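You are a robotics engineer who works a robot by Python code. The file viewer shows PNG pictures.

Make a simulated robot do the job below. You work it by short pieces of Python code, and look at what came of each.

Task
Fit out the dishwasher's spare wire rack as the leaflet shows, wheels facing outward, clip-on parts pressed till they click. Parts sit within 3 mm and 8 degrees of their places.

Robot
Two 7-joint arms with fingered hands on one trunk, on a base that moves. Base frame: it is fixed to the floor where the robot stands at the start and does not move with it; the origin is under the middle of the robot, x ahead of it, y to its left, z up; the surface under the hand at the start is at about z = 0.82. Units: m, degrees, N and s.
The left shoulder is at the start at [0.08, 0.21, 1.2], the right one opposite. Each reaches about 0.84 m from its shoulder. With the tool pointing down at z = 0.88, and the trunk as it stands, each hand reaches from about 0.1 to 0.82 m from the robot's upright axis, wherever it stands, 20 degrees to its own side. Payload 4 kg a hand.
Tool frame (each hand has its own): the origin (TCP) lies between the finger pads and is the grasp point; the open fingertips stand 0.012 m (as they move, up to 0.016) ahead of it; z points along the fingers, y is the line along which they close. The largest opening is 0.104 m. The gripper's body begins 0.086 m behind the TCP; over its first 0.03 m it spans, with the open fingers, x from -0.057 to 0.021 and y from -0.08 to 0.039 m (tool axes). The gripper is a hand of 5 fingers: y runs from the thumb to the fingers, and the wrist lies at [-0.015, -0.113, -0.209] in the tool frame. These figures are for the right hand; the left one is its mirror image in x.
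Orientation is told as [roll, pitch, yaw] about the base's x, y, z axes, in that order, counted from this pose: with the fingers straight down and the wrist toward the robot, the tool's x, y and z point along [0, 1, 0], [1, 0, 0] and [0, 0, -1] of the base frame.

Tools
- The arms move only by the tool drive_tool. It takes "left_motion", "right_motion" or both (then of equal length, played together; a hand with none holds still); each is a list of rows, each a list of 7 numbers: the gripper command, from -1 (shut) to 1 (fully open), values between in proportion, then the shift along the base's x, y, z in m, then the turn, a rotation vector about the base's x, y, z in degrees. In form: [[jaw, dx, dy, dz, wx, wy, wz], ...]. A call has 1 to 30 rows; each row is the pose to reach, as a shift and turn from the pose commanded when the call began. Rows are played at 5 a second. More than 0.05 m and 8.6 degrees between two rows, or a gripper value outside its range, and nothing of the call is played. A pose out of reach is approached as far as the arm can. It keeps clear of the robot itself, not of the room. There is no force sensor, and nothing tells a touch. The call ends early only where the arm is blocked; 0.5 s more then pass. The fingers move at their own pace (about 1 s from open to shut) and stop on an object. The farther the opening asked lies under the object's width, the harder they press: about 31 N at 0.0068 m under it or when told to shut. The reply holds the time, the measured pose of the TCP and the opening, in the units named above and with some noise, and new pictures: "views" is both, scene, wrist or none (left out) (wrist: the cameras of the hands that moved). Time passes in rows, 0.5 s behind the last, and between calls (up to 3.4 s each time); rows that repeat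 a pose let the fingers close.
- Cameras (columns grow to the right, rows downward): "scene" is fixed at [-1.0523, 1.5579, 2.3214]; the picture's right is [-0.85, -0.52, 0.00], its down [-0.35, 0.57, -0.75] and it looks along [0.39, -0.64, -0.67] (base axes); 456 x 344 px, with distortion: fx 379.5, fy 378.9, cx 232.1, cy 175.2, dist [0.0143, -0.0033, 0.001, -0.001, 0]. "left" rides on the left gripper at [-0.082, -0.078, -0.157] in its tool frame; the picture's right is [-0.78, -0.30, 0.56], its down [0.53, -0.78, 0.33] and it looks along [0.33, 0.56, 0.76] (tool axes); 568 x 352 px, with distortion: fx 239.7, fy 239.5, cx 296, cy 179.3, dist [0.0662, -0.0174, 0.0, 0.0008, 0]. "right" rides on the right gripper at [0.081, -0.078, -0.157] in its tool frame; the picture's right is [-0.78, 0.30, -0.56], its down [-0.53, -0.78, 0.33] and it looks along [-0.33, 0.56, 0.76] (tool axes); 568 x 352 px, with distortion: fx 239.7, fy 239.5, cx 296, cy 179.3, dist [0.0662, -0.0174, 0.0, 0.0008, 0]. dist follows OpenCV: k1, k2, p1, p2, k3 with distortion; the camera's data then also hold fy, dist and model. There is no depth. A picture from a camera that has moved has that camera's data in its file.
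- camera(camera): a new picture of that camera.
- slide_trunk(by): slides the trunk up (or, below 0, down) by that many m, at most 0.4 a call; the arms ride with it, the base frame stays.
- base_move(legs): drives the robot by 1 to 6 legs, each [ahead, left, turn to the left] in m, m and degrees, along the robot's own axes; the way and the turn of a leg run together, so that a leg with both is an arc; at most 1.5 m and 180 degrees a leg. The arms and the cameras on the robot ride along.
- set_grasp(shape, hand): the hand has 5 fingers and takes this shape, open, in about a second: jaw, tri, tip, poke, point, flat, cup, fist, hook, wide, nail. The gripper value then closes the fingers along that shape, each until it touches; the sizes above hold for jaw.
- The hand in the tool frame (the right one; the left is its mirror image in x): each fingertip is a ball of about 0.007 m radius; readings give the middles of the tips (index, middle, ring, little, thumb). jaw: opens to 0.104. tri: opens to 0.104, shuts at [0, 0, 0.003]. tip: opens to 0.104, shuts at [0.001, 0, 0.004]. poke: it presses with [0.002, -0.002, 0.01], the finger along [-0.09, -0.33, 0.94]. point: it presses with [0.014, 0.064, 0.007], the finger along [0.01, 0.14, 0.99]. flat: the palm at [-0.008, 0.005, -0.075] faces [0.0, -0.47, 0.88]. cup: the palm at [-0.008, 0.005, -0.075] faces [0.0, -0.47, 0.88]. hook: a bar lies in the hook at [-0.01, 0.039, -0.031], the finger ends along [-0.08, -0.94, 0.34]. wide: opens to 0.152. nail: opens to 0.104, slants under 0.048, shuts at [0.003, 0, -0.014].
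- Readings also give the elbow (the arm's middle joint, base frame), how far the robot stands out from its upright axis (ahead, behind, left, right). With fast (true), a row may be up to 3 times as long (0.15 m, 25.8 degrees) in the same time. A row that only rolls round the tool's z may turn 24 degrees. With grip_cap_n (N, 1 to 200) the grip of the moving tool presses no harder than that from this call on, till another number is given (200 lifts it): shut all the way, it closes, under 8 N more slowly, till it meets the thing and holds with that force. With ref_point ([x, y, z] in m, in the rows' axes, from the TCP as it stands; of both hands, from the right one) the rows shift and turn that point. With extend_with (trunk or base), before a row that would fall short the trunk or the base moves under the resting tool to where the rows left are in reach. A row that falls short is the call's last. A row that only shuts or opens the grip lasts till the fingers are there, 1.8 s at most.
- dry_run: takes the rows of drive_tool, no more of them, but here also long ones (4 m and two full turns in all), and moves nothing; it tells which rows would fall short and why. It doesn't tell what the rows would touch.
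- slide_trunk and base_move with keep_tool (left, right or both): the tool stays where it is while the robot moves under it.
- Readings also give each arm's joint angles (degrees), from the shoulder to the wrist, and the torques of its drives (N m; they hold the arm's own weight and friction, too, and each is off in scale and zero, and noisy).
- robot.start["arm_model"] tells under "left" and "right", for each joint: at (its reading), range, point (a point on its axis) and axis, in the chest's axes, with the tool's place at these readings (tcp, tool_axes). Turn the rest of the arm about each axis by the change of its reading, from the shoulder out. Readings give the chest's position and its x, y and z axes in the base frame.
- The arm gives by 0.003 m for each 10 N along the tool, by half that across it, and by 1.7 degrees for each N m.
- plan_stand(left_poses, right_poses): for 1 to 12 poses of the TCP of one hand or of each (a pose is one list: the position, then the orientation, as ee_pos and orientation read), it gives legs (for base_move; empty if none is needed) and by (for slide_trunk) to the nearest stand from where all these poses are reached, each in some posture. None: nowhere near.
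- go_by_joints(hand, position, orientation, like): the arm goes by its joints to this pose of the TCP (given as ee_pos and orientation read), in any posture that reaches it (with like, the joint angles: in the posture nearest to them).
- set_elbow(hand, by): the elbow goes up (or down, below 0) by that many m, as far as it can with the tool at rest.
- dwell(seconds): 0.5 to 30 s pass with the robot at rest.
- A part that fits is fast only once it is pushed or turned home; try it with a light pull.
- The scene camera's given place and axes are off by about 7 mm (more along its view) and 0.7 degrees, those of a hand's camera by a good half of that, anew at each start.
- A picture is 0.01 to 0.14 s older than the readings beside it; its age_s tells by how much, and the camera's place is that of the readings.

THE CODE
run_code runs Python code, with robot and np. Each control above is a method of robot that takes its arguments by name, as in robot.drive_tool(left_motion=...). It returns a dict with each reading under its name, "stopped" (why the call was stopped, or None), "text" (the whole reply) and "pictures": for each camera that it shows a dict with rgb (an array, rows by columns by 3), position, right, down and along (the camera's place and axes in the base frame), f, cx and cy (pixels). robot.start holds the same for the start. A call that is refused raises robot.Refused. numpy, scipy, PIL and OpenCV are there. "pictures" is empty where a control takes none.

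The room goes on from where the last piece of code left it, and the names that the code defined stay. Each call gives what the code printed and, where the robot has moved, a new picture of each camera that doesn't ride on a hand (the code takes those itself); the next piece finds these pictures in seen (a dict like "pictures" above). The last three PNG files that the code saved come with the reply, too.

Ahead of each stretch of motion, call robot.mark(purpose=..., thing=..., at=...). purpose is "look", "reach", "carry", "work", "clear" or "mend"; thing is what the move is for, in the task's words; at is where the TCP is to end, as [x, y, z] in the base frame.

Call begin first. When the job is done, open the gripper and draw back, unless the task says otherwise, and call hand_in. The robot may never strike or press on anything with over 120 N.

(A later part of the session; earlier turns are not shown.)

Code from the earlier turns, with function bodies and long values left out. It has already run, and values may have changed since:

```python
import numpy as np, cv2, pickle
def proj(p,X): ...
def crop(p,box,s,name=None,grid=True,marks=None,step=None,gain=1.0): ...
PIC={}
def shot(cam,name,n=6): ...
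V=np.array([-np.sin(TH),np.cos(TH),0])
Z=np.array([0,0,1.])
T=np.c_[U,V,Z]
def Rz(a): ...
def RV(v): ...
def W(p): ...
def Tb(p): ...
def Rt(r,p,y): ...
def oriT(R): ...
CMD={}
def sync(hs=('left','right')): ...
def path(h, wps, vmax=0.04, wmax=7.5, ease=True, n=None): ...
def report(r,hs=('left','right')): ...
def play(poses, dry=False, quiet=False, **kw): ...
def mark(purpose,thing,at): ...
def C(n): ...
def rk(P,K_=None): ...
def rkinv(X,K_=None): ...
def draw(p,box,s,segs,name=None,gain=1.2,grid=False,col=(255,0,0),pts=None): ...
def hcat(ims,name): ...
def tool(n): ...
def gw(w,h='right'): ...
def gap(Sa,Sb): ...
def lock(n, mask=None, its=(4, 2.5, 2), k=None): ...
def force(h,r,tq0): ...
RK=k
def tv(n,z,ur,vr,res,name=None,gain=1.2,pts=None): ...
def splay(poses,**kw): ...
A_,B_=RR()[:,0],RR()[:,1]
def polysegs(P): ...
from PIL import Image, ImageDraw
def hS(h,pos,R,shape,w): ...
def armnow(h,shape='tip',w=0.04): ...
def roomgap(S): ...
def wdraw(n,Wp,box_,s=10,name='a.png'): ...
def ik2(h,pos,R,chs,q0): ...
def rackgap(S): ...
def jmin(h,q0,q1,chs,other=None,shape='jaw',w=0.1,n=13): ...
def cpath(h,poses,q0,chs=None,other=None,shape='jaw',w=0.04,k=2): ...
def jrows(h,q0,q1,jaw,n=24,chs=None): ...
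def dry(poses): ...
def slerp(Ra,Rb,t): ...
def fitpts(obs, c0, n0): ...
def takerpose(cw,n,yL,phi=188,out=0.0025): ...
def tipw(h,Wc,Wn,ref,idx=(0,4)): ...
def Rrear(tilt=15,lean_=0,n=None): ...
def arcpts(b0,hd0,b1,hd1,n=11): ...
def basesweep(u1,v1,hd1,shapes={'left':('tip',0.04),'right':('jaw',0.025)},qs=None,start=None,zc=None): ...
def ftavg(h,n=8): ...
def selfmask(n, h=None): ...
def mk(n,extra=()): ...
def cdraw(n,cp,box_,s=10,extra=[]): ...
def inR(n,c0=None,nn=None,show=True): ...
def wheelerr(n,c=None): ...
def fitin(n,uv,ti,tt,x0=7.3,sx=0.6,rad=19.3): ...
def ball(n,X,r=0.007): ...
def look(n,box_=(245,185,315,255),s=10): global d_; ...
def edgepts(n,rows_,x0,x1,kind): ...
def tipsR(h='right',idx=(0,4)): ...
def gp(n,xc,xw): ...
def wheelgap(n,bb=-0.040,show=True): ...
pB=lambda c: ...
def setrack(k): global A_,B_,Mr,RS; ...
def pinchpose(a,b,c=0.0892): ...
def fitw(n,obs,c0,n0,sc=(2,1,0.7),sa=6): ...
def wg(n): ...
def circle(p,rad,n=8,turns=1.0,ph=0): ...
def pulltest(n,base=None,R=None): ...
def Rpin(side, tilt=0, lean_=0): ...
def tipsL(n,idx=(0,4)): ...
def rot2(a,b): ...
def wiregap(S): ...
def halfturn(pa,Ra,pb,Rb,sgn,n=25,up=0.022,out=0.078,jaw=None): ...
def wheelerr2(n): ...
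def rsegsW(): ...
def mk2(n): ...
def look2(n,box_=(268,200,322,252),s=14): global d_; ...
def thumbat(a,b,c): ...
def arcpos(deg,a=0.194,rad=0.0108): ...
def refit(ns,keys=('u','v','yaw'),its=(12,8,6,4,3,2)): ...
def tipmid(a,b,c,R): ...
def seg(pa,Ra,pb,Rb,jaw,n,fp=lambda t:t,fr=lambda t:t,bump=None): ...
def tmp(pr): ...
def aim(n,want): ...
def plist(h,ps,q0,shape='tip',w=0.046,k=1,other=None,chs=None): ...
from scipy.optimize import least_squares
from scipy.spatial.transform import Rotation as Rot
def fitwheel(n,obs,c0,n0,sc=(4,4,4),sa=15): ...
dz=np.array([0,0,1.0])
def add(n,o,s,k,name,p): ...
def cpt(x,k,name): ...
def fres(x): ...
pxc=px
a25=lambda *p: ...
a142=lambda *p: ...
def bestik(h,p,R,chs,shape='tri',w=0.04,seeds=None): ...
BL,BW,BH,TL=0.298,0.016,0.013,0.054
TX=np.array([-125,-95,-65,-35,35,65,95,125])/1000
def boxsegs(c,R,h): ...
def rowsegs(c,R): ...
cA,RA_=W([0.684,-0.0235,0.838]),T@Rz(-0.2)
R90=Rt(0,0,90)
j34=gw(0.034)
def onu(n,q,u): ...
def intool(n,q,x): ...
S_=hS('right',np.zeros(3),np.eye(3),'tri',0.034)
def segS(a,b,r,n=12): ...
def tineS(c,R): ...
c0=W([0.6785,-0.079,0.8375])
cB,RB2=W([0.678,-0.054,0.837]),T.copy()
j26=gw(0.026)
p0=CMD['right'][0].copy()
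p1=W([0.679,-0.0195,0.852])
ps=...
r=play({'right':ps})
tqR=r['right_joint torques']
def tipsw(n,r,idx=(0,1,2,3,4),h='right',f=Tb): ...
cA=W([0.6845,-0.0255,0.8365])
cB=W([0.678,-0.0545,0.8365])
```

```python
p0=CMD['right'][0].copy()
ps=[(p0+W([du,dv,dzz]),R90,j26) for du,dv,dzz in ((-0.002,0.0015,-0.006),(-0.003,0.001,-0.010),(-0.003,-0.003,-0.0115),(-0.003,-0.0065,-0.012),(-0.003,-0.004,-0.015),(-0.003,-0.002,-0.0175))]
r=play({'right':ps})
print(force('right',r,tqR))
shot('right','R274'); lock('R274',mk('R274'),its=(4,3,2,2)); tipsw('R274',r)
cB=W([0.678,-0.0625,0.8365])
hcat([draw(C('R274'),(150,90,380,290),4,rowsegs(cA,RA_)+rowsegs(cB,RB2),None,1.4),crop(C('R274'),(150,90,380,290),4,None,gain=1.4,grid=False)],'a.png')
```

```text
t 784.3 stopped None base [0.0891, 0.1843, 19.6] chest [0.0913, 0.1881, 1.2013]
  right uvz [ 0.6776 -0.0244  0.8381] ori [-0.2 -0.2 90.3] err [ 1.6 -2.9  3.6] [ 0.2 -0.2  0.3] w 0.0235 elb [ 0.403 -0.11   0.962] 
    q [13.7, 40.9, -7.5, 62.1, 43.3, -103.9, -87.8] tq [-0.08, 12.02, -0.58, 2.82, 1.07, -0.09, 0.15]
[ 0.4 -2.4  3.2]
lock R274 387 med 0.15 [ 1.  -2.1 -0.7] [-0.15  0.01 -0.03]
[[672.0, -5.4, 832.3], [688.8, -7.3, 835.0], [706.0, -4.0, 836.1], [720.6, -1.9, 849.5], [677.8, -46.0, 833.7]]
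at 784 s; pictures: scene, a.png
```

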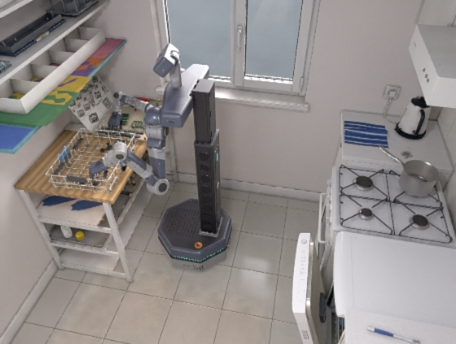

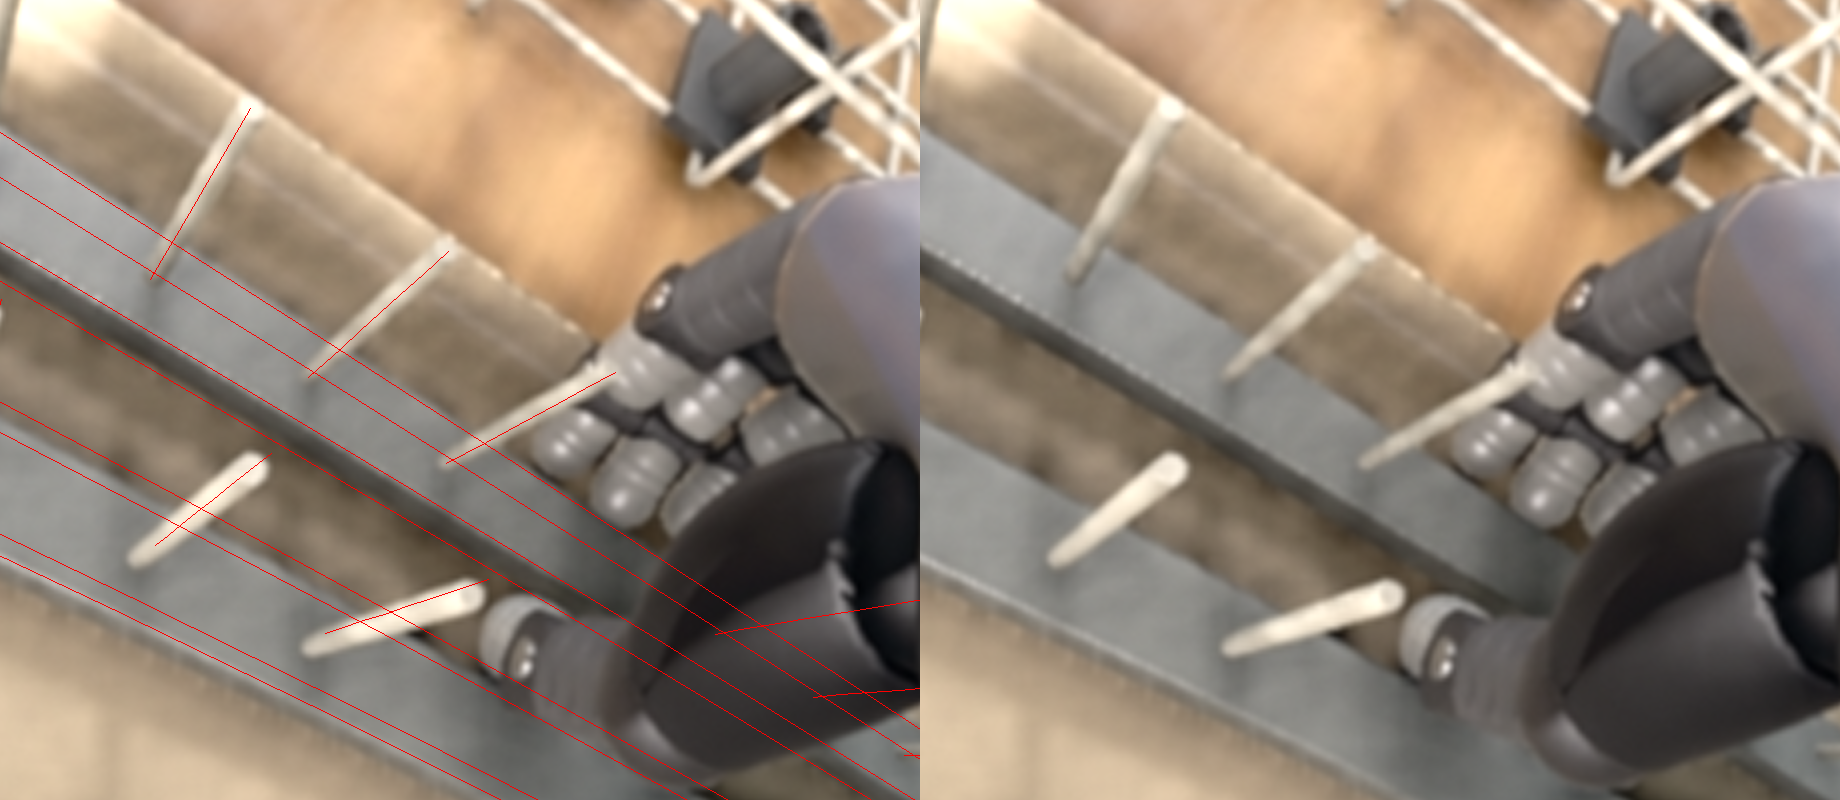

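```python
p0=CMD['right'][0].copy(); jrow=gw(0.008)
p1=p0+W([0,-0.002,0.0003])
ps=[(p0+W([0,0.0005,0]),R90,gw(0.021)),(p1,R90,jrow),(p1,R90,jrow),(p1,R90,jrow)]
r=play({'right':ps},grip_cap_n=18)
print(force('right',r,tqR)); print(np.array(r['right_fingertips']))
shot('right','R275'); lock('R275',mk('R275'),its=(4,3,2,2)); tipsw('R275',r)
cB=W([0.678,-0.065,0.8365])
hcat([draw(C('R275'),(60,60,380,290),3,rowsegs(cA,RA_)+rowsegs(cB,RB2),None,1.4),crop(C('R275'),(230,170,360,280),6,None,gain=1.6,grid=False)],'a.png')
```

```text
t 785.3 stopped None base [0.0891, 0.1844, 19.6] chest [0.0913, 0.1888, 1.2012]
  right uvz [ 0.6779 -0.0236  0.8375] ori [-0.1 -0.1 90.5] err [ 1.9 -0.1  2.7] [ 0.1 -0.1  0.5] w 0.0175 elb [ 0.406 -0.107  0.964] 
    q [13.7, 40.9, -7.6, 62.0, 43.3, -104.0, -88.0] tq [1.15, 14.1, -0.1, 3.28, 0.5, -0.15, 0.14]
[0.1 1.4 0.5]
[[ 0.0061  0.0136  0.0047]
 [-0.0115  0.0149  0.0032]
 [-0.0269  0.0137 -0.0004]
 [-0.0432  0.0138 -0.0121]
 [ 0.0012 -0.0128  0.0017]]
lock R275 398 med 0.16 [ 1.5 -1.9 -0.7] [-0.11  0.02  0.01]
[[671.8, -10.8, 832.4], [689.4, -9.3, 833.9], [704.8, -10.4, 837.4], [721.1, -10.2, 849.1], [676.9, -37.1, 835.3]]
at 785 s; pictures: scene, a.png
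```

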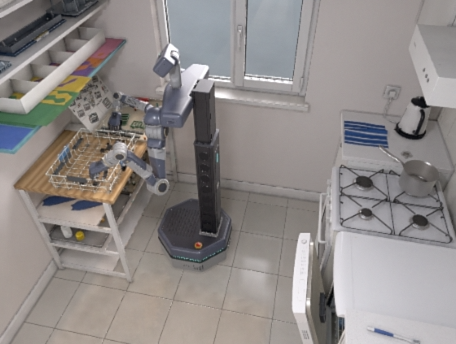

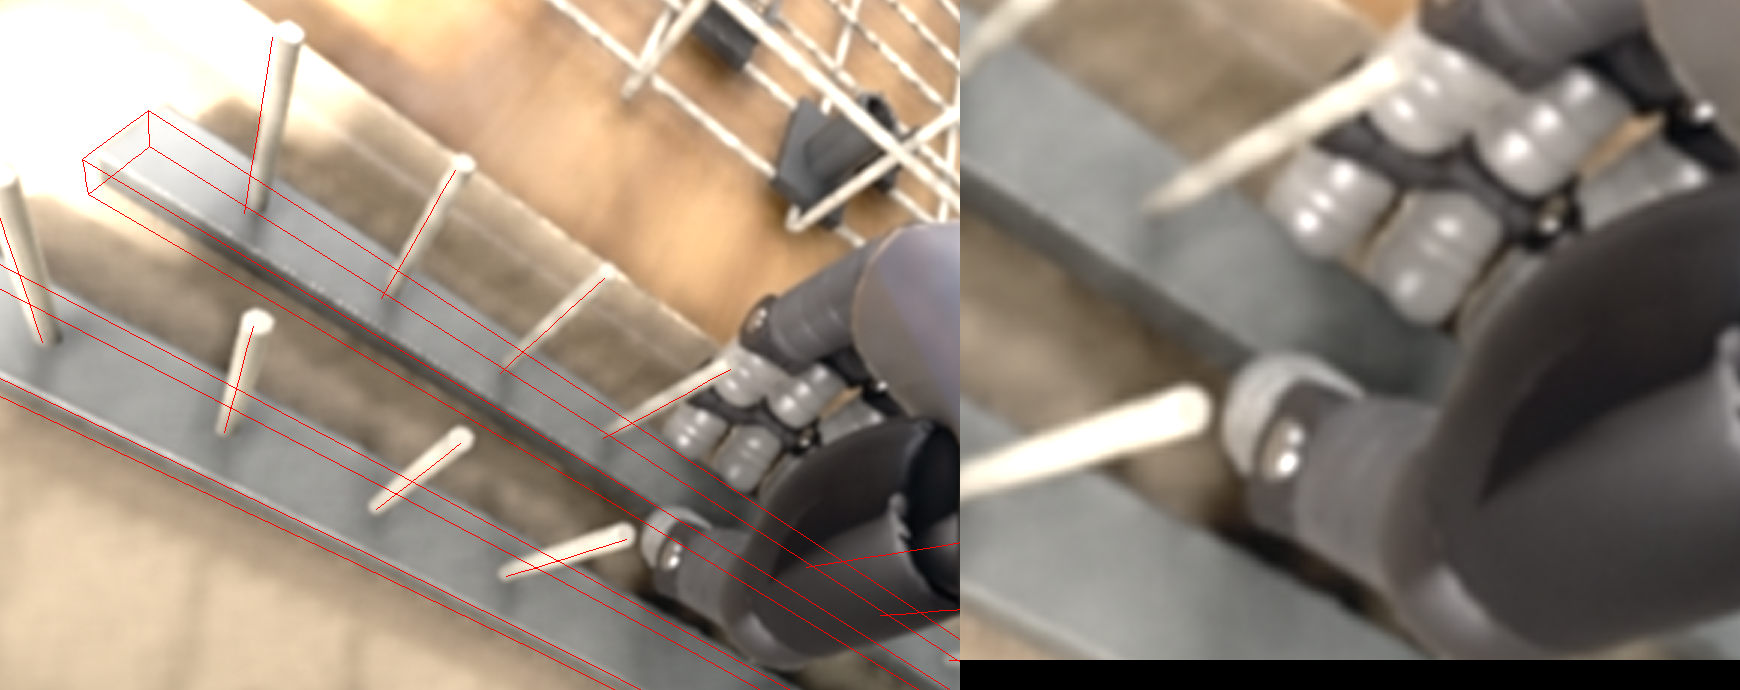

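```python
mark('carry','first tine row', rk([0.0265,0,0.027]))
p0=CMD['right'][0].copy()
r=play({'right':[(p0+dz*d,R90,jrow) for d in (0.006,0.018,0.036,0.055,0.068)]})
print(np.array(r['right_fingertips']))
shot('right','R276'); lock('R276',mk('R276'),its=(4,3,2,2))
tp5,tR5=tool('R275'); tp,tR=tool('R276')
cH=tR5.T@(W([0.6855,-0.024,0.8365])-tp5); RH=tR5.T@T@Rz(-0.5)
print(cH*1000)
draw(C('R276'),(60,50,380,290),4.5,rowsegs(tp+tR@cH,tR@RH),'a.png',1.2)
```

```text
t 786.7 stopped None base [0.0891, 0.1844, 19.6] chest [0.0915, 0.1887, 1.2012]
  right uvz [ 0.6781 -0.0248  0.9066] ori [-0.1  0.  90.4] err [ 2.1 -1.3  3.8] [ 0.  -0.1  0.4] w 0.0165 elb [ 0.421 -0.111  0.976] 
    q [13.3, 45.9, -6.4, 67.4, 45.3, -112.1, -81.0] tq [0.55, 15.21, 0.28, 3.16, 0.82, 0.0, 0.2]
[[ 0.0067  0.015   0.0045]
 [-0.0115  0.0149  0.0032]
 [-0.0269  0.0137 -0.0004]
 [-0.0432  0.0138 -0.0121]
 [ 0.0012 -0.0128  0.0017]]
lock R276 435 med 0.11 [ 0.7 -3.6 -0.6] [-0.1   0.    0.07]
[-7.50574693  0.25925546  0.53492714]
at 787 s; pictures: scene, a.png
```

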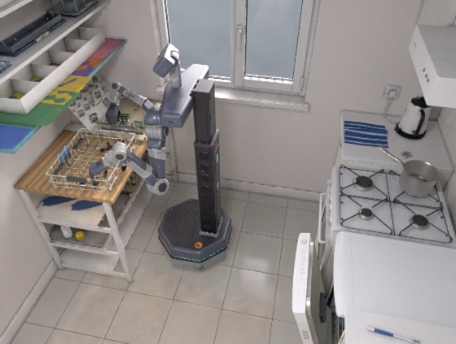

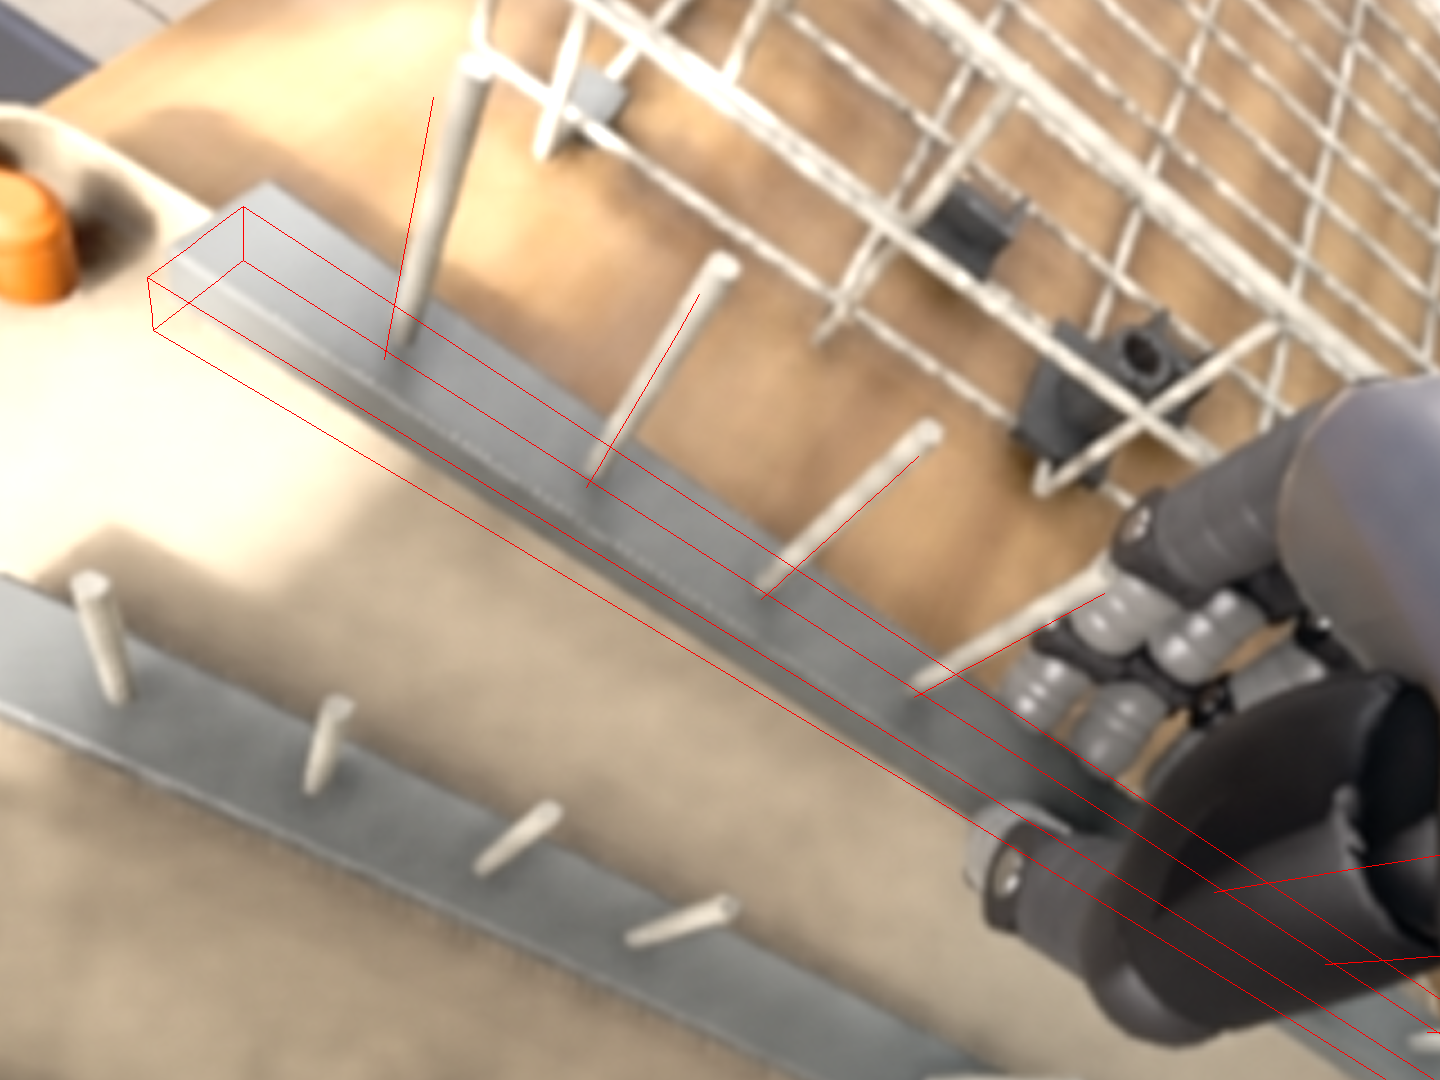

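```python
RF=np.diag([1.,-1,-1])
def fitrow(n,o,s,tipsb,corners=(),c0=None,R0_=None,fitTL=False):
    global TL
    tp,tR=tool(n); p=C(n)
    c0=np.array([-0.007,0,0.0005]) if c0 is None else c0; R0_=RF if R0_ is None else R0_
    def pose(x): return c0+x[:3]/1000, RV(x[3:6])@R0_
    def fn(x):
        c,R=pose(x); L=TL+(x[6]/1000 if fitTL else 0); P=[];Q=[];w=[]
        for xx,t,b in tipsb:
            if t: P.append(c+R@[xx,0,L]); Q.append(pxc(o,s,t)); w.append(0.4)
            if b: P.append(c+R@[xx,0,0]); Q.append(pxc(o,s,b)); w.append(0.8)
        for X_,q in corners: P.append(c+R@np.array(X_)); Q.append(pxc(o,s,q)); w.append(0.7)
        e=(proj(p,tp+np.array(P)@tR.T)-np.array(Q))/np.array(w)[:,None]
        return np.r_[e.ravel(),x[1]/1.0,x[2]/2,x[3]/3,x[6]/2]
    s_=least_squares(fn,np.zeros(7)); c,R=pose(s_.x)
    print('c',(c*1000).round(1),'rot',np.degrees(Rot.from_matrix(R@RF.T).as_rotvec()).round(2),'dTL',s_.x[6].round(1),'rms',np.sqrt(np.mean(s_.fun**2)).round(2),'sd',np.sqrt(np.diag(np.linalg.inv(s_.jac.T@s_.jac))).round(2))
    if fitTL: TL+=s_.x[6]/1000
    return c,R
cH,RH=fitrow('R276',(60,50),4.5,[(0.125,(476,62),(402,350)),(0.095,(723,268),(594,478)),(0.065,(929,433),(763,593)),(0.035,(1106,570),(917,688))],[((0.149,-0.008,0),(270,181)),((0.149,0.008,0),(170,250))],fitTL=True)
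draw(C('R276'),(60,50,380,290),4.5,rowsegs(tp+tR@cH,tR@RH),'a.png',1.2)
```

```text
c [-6.9 -0.1  1.5] rot [3.34 0.35 3.02] dTL -0.2 rms 1.22 sd [0.14 0.56 0.82 0.49 0.2  0.21 0.65]
at 787 s; pictures: a.png
```

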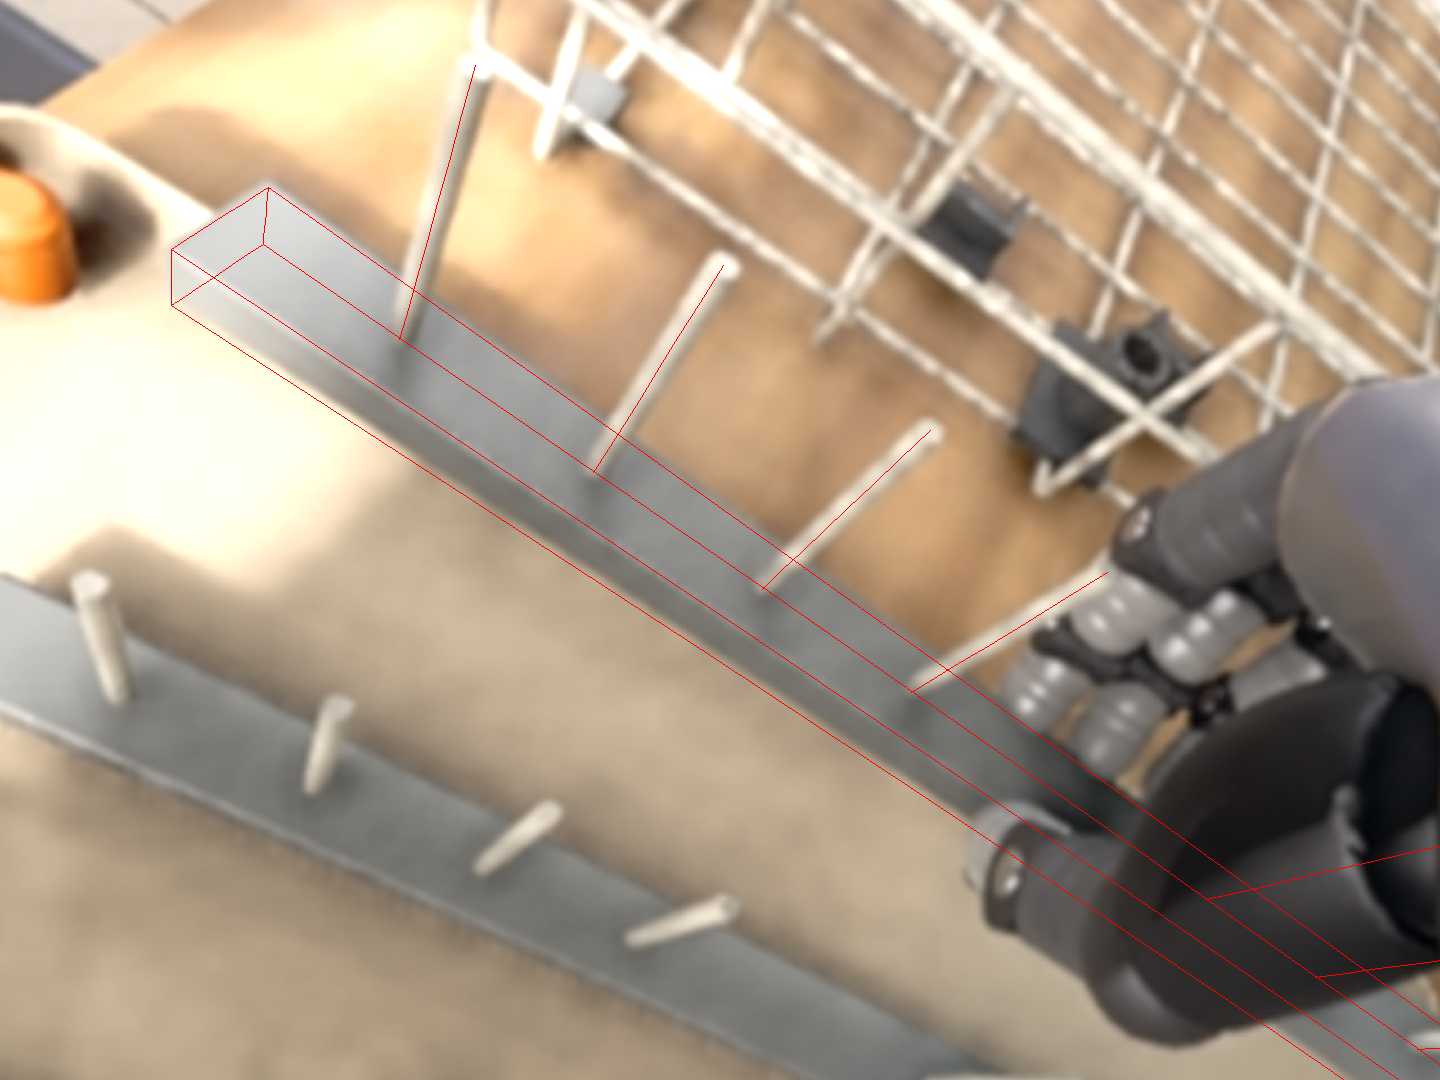

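```python
def blobtip(n,q,rad=3):
    g=PIC[n]['rgb'].astype(float).mean(2); return g[int(q[1])-rad:int(q[1])+rad+1,int(q[0])-rad:int(q[0])+rad+1].round()
hcat([crop(C(n),(200,120,330,260),7,None,gain=1.4,grid=False) for n in ('R275','R276')],'a.png')
c_,R_=fitrow('R275',(60,60),3,[(0.125,(288,35),(258,207)),(0.095,(461,164),(388,297)),(0.065,(608,272),(506,372)),(0.035,(738,358),(605,437))])
c_,R_=fitrow('R276',(60,50),4.5,[(0.125,(476,62),(402,350)),(0.095,(723,268),(594,478)),(0.065,(929,433),(763,593)),(0.035,(1106,570),(917,688))])
```

```text
c [-7.5  0.  -0.1] rot [ 1.1  -0.88  1.08] dTL 0.0 rms 1.34 sd [0.18 0.47 0.46 0.35 0.26 0.26 2.  ]
c [-7.1 -0.4  1.2] rot [3.66 0.1  3.1 ] dTL 0.0 rms 1.19 sd [0.18 0.5  0.47 0.36 0.26 0.28 2.  ]
at 787 s; pictures: a.png
```

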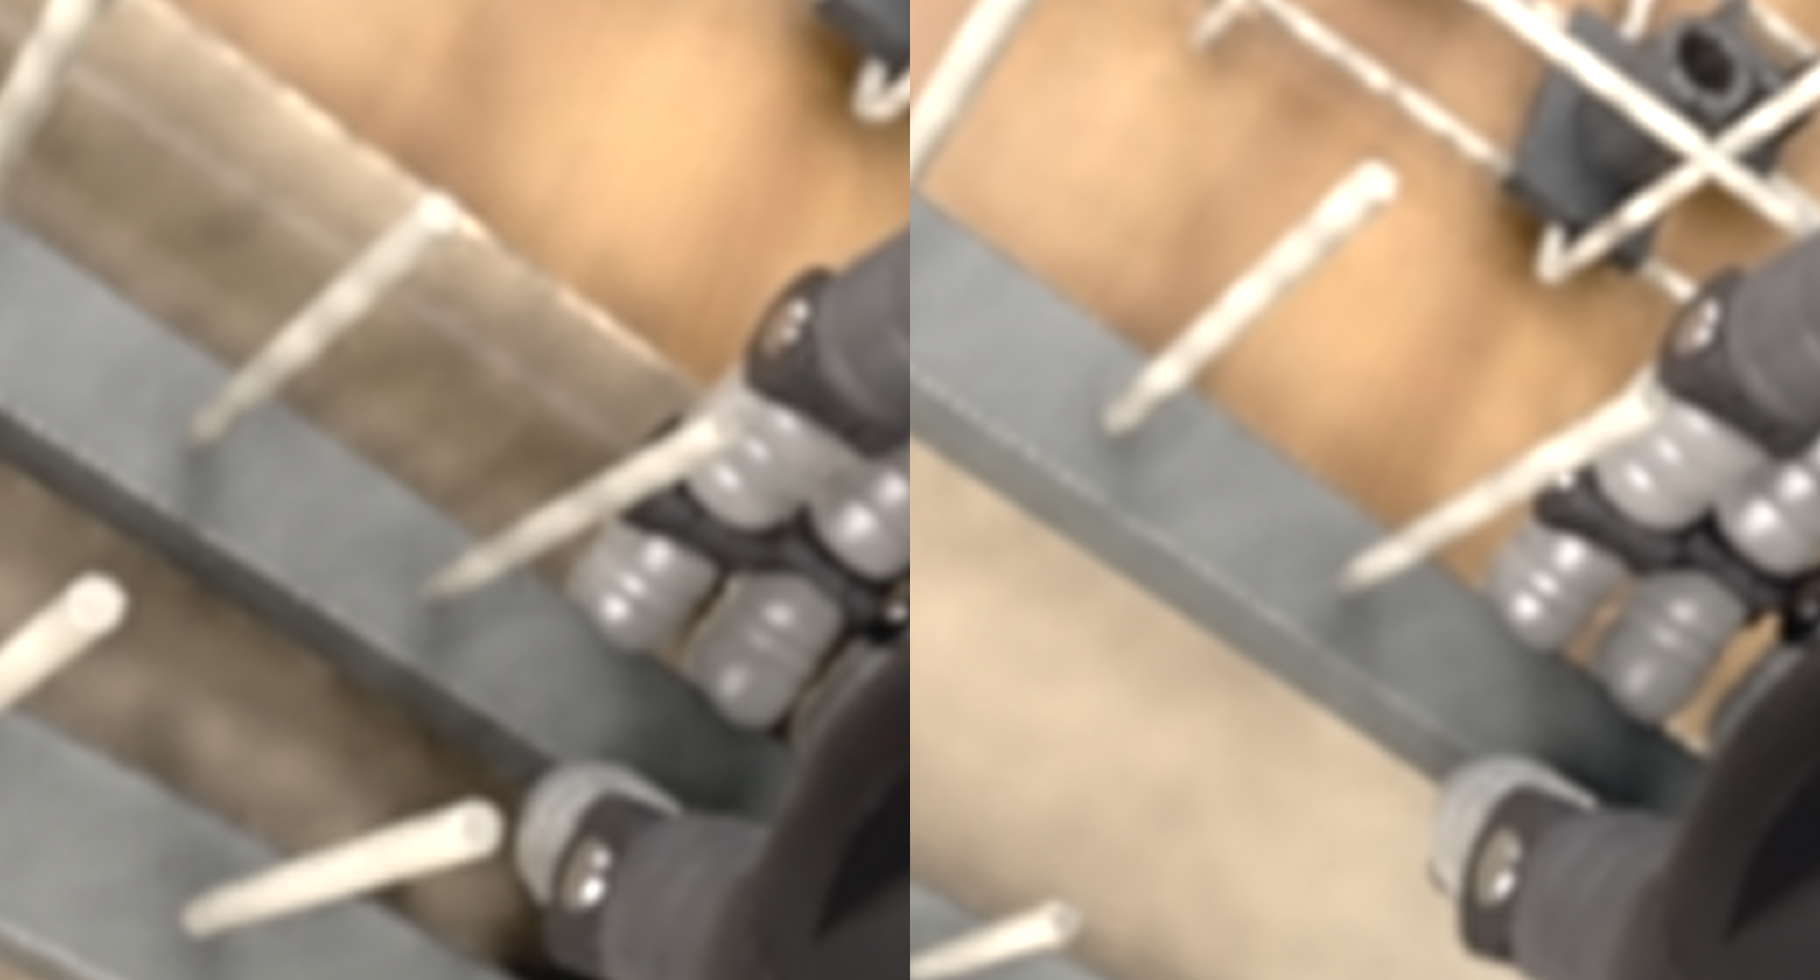

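```python
Rpl=Rt(0,0,RK['yaw']+3.0)
ps=path('right',[(W([0.68,-0.015,0.945]),Rt(0,0,76),jrow),(W([0.686,0.02,0.968]),Rt(0,0,60),jrow),(W([0.69,0.08,0.972]),Rt(0,0,45),jrow)],0.04)
r=splay({'right':ps},grip_cap_n=10)
print(np.array(r['right_fingertips']))
shot('right','R277')
tp,tR=tool('R277')
draw(C('R277'),(60,50,380,290),4.5,rowsegs(tp+tR@cH,tR@RH),'a.png',1.2)
```

```text
t 788.5 stopped None base [0.0891, 0.1844, 19.6] chest [0.0916, 0.1916, 1.2021]
  right uvz [0.6934 0.08   0.9747] ori [ 0.1  0.2 45. ] err [3.4 0.  2.7] [-0.1  0.2 -0. ] w 0.0165 elb [ 0.418 -0.054  0.968] 
    q [-2.9, 42.9, -5.8, 89.6, 25.3, -99.7, -24.8] tq [0.79, 13.91, 0.21, 3.61, 0.35, 0.57, 0.2]
[[ 0.0064  0.0139  0.0039]
 [-0.0115  0.0149  0.0032]
 [-0.0276  0.0153 -0.0003]
 [-0.0432  0.0138 -0.0121]
 [ 0.0009 -0.014   0.0017]]
at 789 s; pictures: scene, a.png
```

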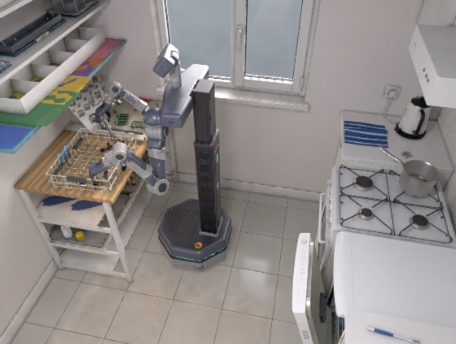

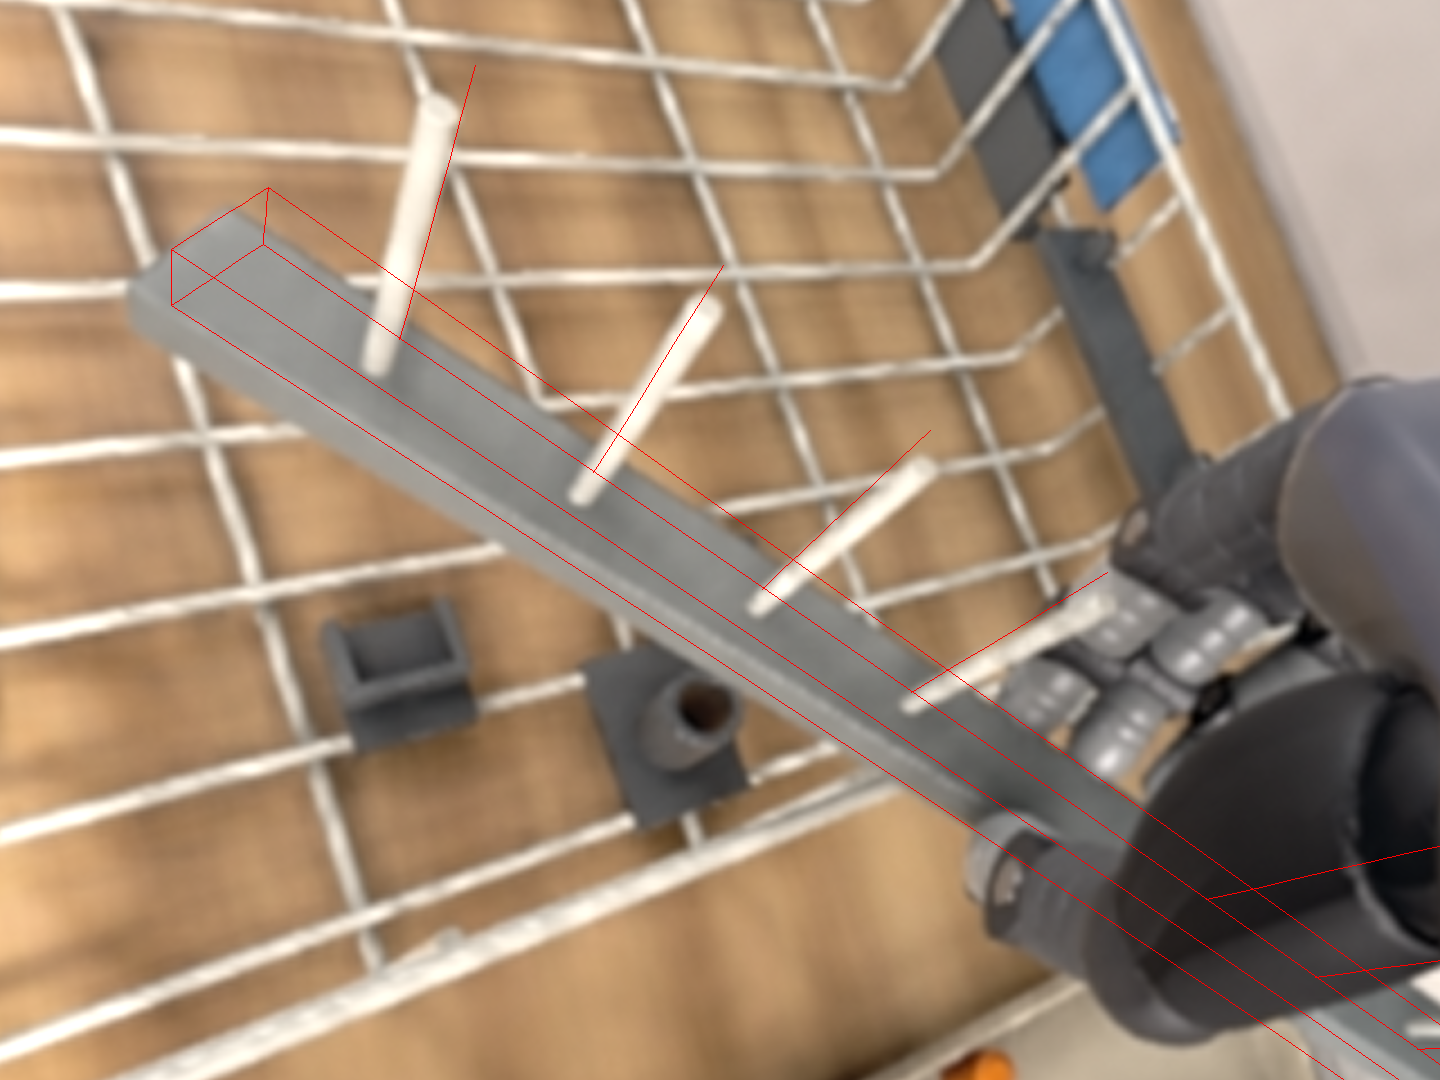

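```python
cH,RH=fitrow('R277',(60,50),4.5,[(0.125,(438,108),(375,370)),(0.095,(707,305),(581,499)),(0.065,(921,467),(758,608)),(0.035,(1103,600),(907,707))],[((0.149,-0.008,0),(225,208)),((0.149,0.008,0),(128,283))])
def cradle(a,sg):
    wo,t,b0,b1,ct,cb=0.0121,0.0023,0.1335,0.1521,0.0241,0.0135
    P=[(a+wo,b0),(a+wo,b1),(a-wo,b1),(a-wo,b0),(a-wo+t,b0),(a-wo+t,b1-t),(a+wo-t,b1-t),(a+wo-t,b0),(a+wo,b0)]
    top=[rk([x,sg*y,ct]) for x,y in P]
    return polysegs(top)+[(rk([x,sg*y,ct]),rk([x,sg*y,cb])) for x,y in (P[0],P[3],P[4],P[7])]
ACR=(-0.0525,0.0265)
CRS=sum([cradle(a,sg) for a in ACR for sg in (1,-1)],[])
lock('R277',mk('R277'),its=(4,3,2,2))
draw(C('R277'),(110,160,240,250),10,CRS,'a.png',1.6)
def rowtarget(a,ctop,cH,RH,db=0):
    Rw=np.c_[B_,-A_,Z]     # row frame in the world: x along +b, z up
    Rt_=Rw@RH.T; return rk([a,db,ctop])-Rt_@cH, Rt_
pT,RT_=rowtarget(0.0265,0.0135+0.012+0.028,cH,RH); print(rkinv(pT)*1000,oriT(RT_))
ps=path('right',[(W([0.695,0.19,0.972]),slerp(CMD['right'][1],RT_,0.55),jrow),(pT+dz*0.085-B_*0.02,RT_,jrow),(pT+dz*0.06,RT_,jrow),(pT,RT_,jrow)],0.035)
q=plist('right',ps,r['right_joint angles'],shape='jaw',w=0.016,k=2,other=armnow('left'))
```

```text
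c [-7.3 -0.4  2.7] rot [1.41 1.32 0.19] dTL 0.0 rms 0.63 sd [0.13 0.44 0.41 0.28 0.17 0.19 2.  ]
lock R277 594 med 0.12 [ 0.5 -1.7  0.5] [-0.   -0.02  0.2 ]
[26.76153486  7.38085158 56.06459364] [-1.3 -1.4  4. ]
0 [   7. -210.  152.] room 0.110 tab 0.105 rackH 0.026 wireH 131.600 rackA 0.082 oth 0.360 e 0.000 [ -5.  42.  -7.  90.  22. -98. -20.]
2 [  14. -142.  152.] room 0.127 tab 0.110 rackH 0.026 wireH 129.200 rackA 0.054 oth 0.280 e 0.001 [-16.  43. -11.  88.   7. -93.   2.]
4 [ 21. -74. 147.] room 0.139 tab 0.124 rackH 0.022 wireH 125.300 rackA 0.045 oth 0.218 e 0.001 [-26.  48. -14.  78.  -5. -91.  23.]
6 [ 27.  -9. 136.] room 0.150 tab 0.126 rackH 0.011 wireH 118.700 rackA 0.052 oth 0.184 e 0.002 [-35.  55. -16.  63. -13. -89.  41.]
8 [27.  7. 73.] room 0.185 tab 0.063 rackH -0.012 wireH 104.600 rackA 0.044 oth 0.168 e 0.000 [-37.  51. -17.  56. -15. -80.  46.]
9 [27.  7. 56.] room 0.196 tab 0.046 rackH -0.014 wireH 105.000 rackA 0.039 oth 0.169 e 0.000 [-37.  50. -18.  55. -15. -78.  47.]
at 789 s; pictures: a.png
```

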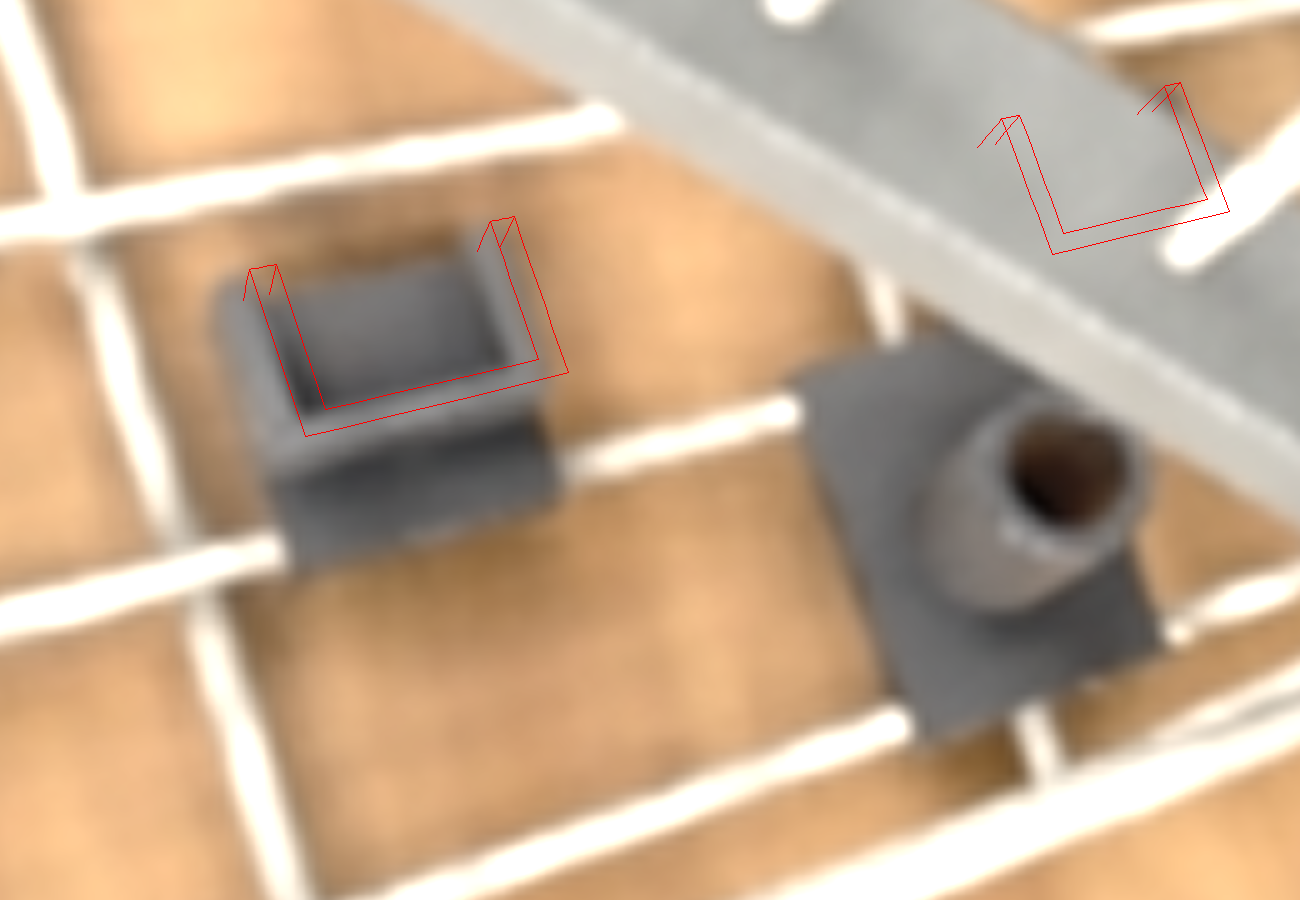

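```python
TP={'R275':[pxc((60,60),3,q) for q in ((288,35),(461,164),(608,272),(738,358))],'R276':[pxc((60,50),4.5,q) for q in ((476,62),(723,268),(929,433),(1106,570))],'R277':[pxc((60,50),4.5,q) for q in ((438,108),(707,305),(921,467),(1103,600))]}
ims=[]
for n in TP:
    ims.append(hcat([crop(C(n),(int(q[0])-8,int(q[1])-8,int(q[0])+8,int(q[1])+8),18,None,gain=1.0,grid=False) for q in TP[n]],'c.png') or Image.open('c.png').copy())
    print(n,[(int(q[0])-8,int(q[1])-8) for q in TP[n]])
im=Image.new('RGB',(ims[0].width,sum(i.height for i in ims)))
for k,i in enumerate(ims): im.paste(i,(0,k*i.height))
im.save('c.png')
```

```text
R275 [(147, 63), (205, 106), (254, 142), (297, 170)]
R276 [(157, 55), (212, 101), (257, 137), (297, 168)]
R277 [(148, 65), (208, 109), (256, 145), (296, 174)]
at 789 s; pictures: c.png
```

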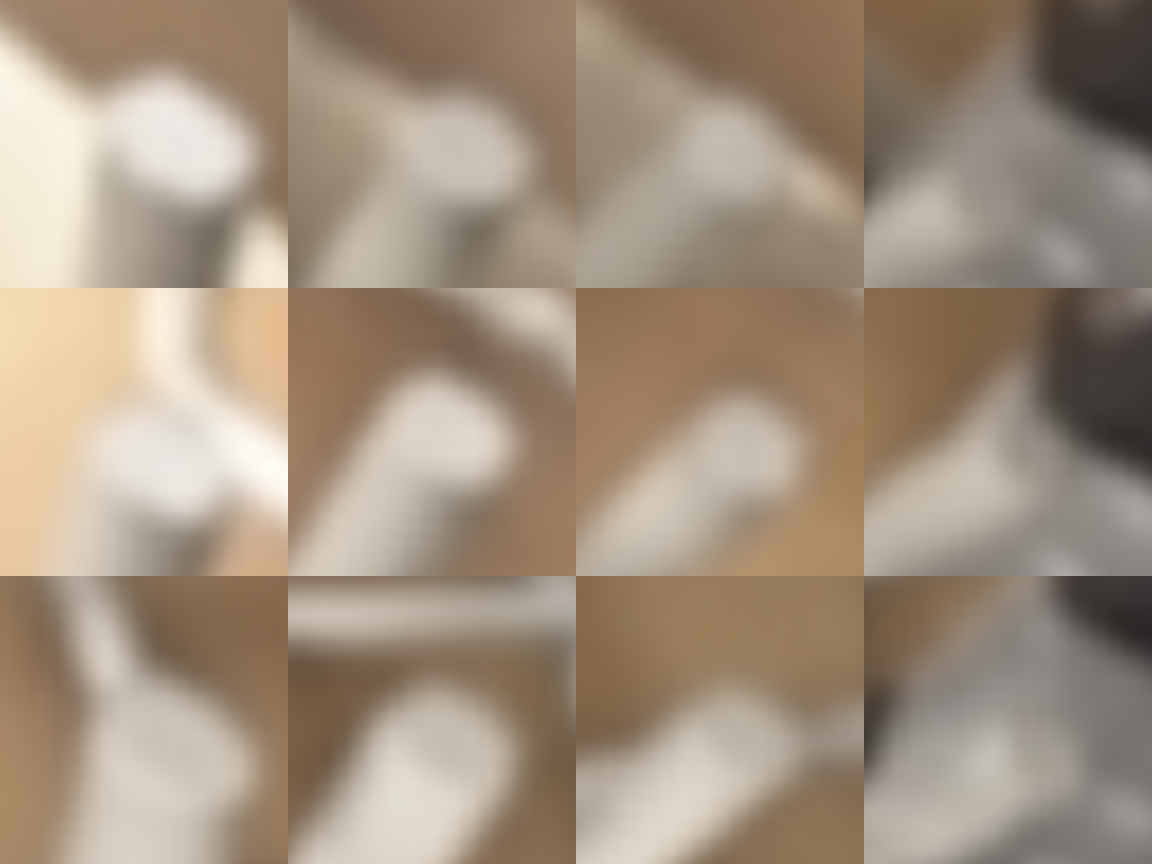

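```python
org={'R275':[(147,63),(205,106),(254,142),(297,170)],'R276':[(157,55),(212,101),(257,137),(297,168)],'R277':[(148,65),(208,109),(256,145),(296,174)]}
zz={'R275':[(178,142),(172,152),(159,152),None],'R276':[(157,174),(164,144),(167,164),(166,152)],'R277':[(175,172),(160,164),(162,162),(164,189)]}
bs={'R275':[pxc((60,60),3,q) for q in ((258,207),(388,297),(506,372),(605,437))],'R276':[pxc((60,50),4.5,q) for q in ((402,350),(594,478),(763,593),(917,688))],'R277':[pxc((60,50),4.5,q) for q in ((375,370),(581,499),(758,608),(907,707))]}
for n in org:
    tb=[(x,(tuple(np.array(pxc(o,18,z_))+0.5) if z_ else None),tuple(np.array(b)+0.5)) for x,o,z_,b in zip((0.125,0.095,0.065,0.035),org[n],zz[n],bs[n])]
    c_,R_=fitrow(n,(0,0),1,tb)
    print('  tine4 tip',((c_+R_@[0.035,0,TL])*1000).round(1),'top at x=0',((c_+R_@[0.007,0,0])*1000).round(1))
```

```text
c [-7.1 -0.9  1. ] rot [ 1.05 -0.45  1.94] dTL 0.0 rms 0.5 sd [0.2  0.54 0.55 0.38 0.26 0.3  2.  ]
  tine4 tip [ 28.3   1.3 -52.5] top at x=0 [-0.1 -0.7  1.1]
c [-7.2 -0.1  1.2] rot [ 3.83 -0.03  2.92] dTL 0.0 rms 0.93 sd [0.18 0.5  0.48 0.36 0.26 0.28 2.  ]
  tine4 tip [ 27.7   5.3 -52.4] top at x=0 [-0.2  0.2  1.2]
c [-7.7 -0.9  2.5] rot [1.24 1.07 0.56] dTL 0.0 rms 0.49 sd [0.2  0.46 0.45 0.34 0.26 0.26 2.  ]
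  tine4 tip [ 26.3   0.7 -51.9] top at x=0 [-0.7 -0.8  2.4]
at 789 s; pictures: none, as the robot has not moved
```

```python
hcat([draw(C('R267'),(0,190,85,250),9,CRS,None,1.8),draw(C('R267'),(75,262,145,325),9,CRS,None,1.8)],'a.png')
hcat([draw(C('R268'),(135,45,180,95),12,CRS,None,1.8),draw(C('R272'),(240,85,330,160),8,CRS,None,1.8)],'b.png')
```

```text
at 789 s; pictures: a.png, b.png
```

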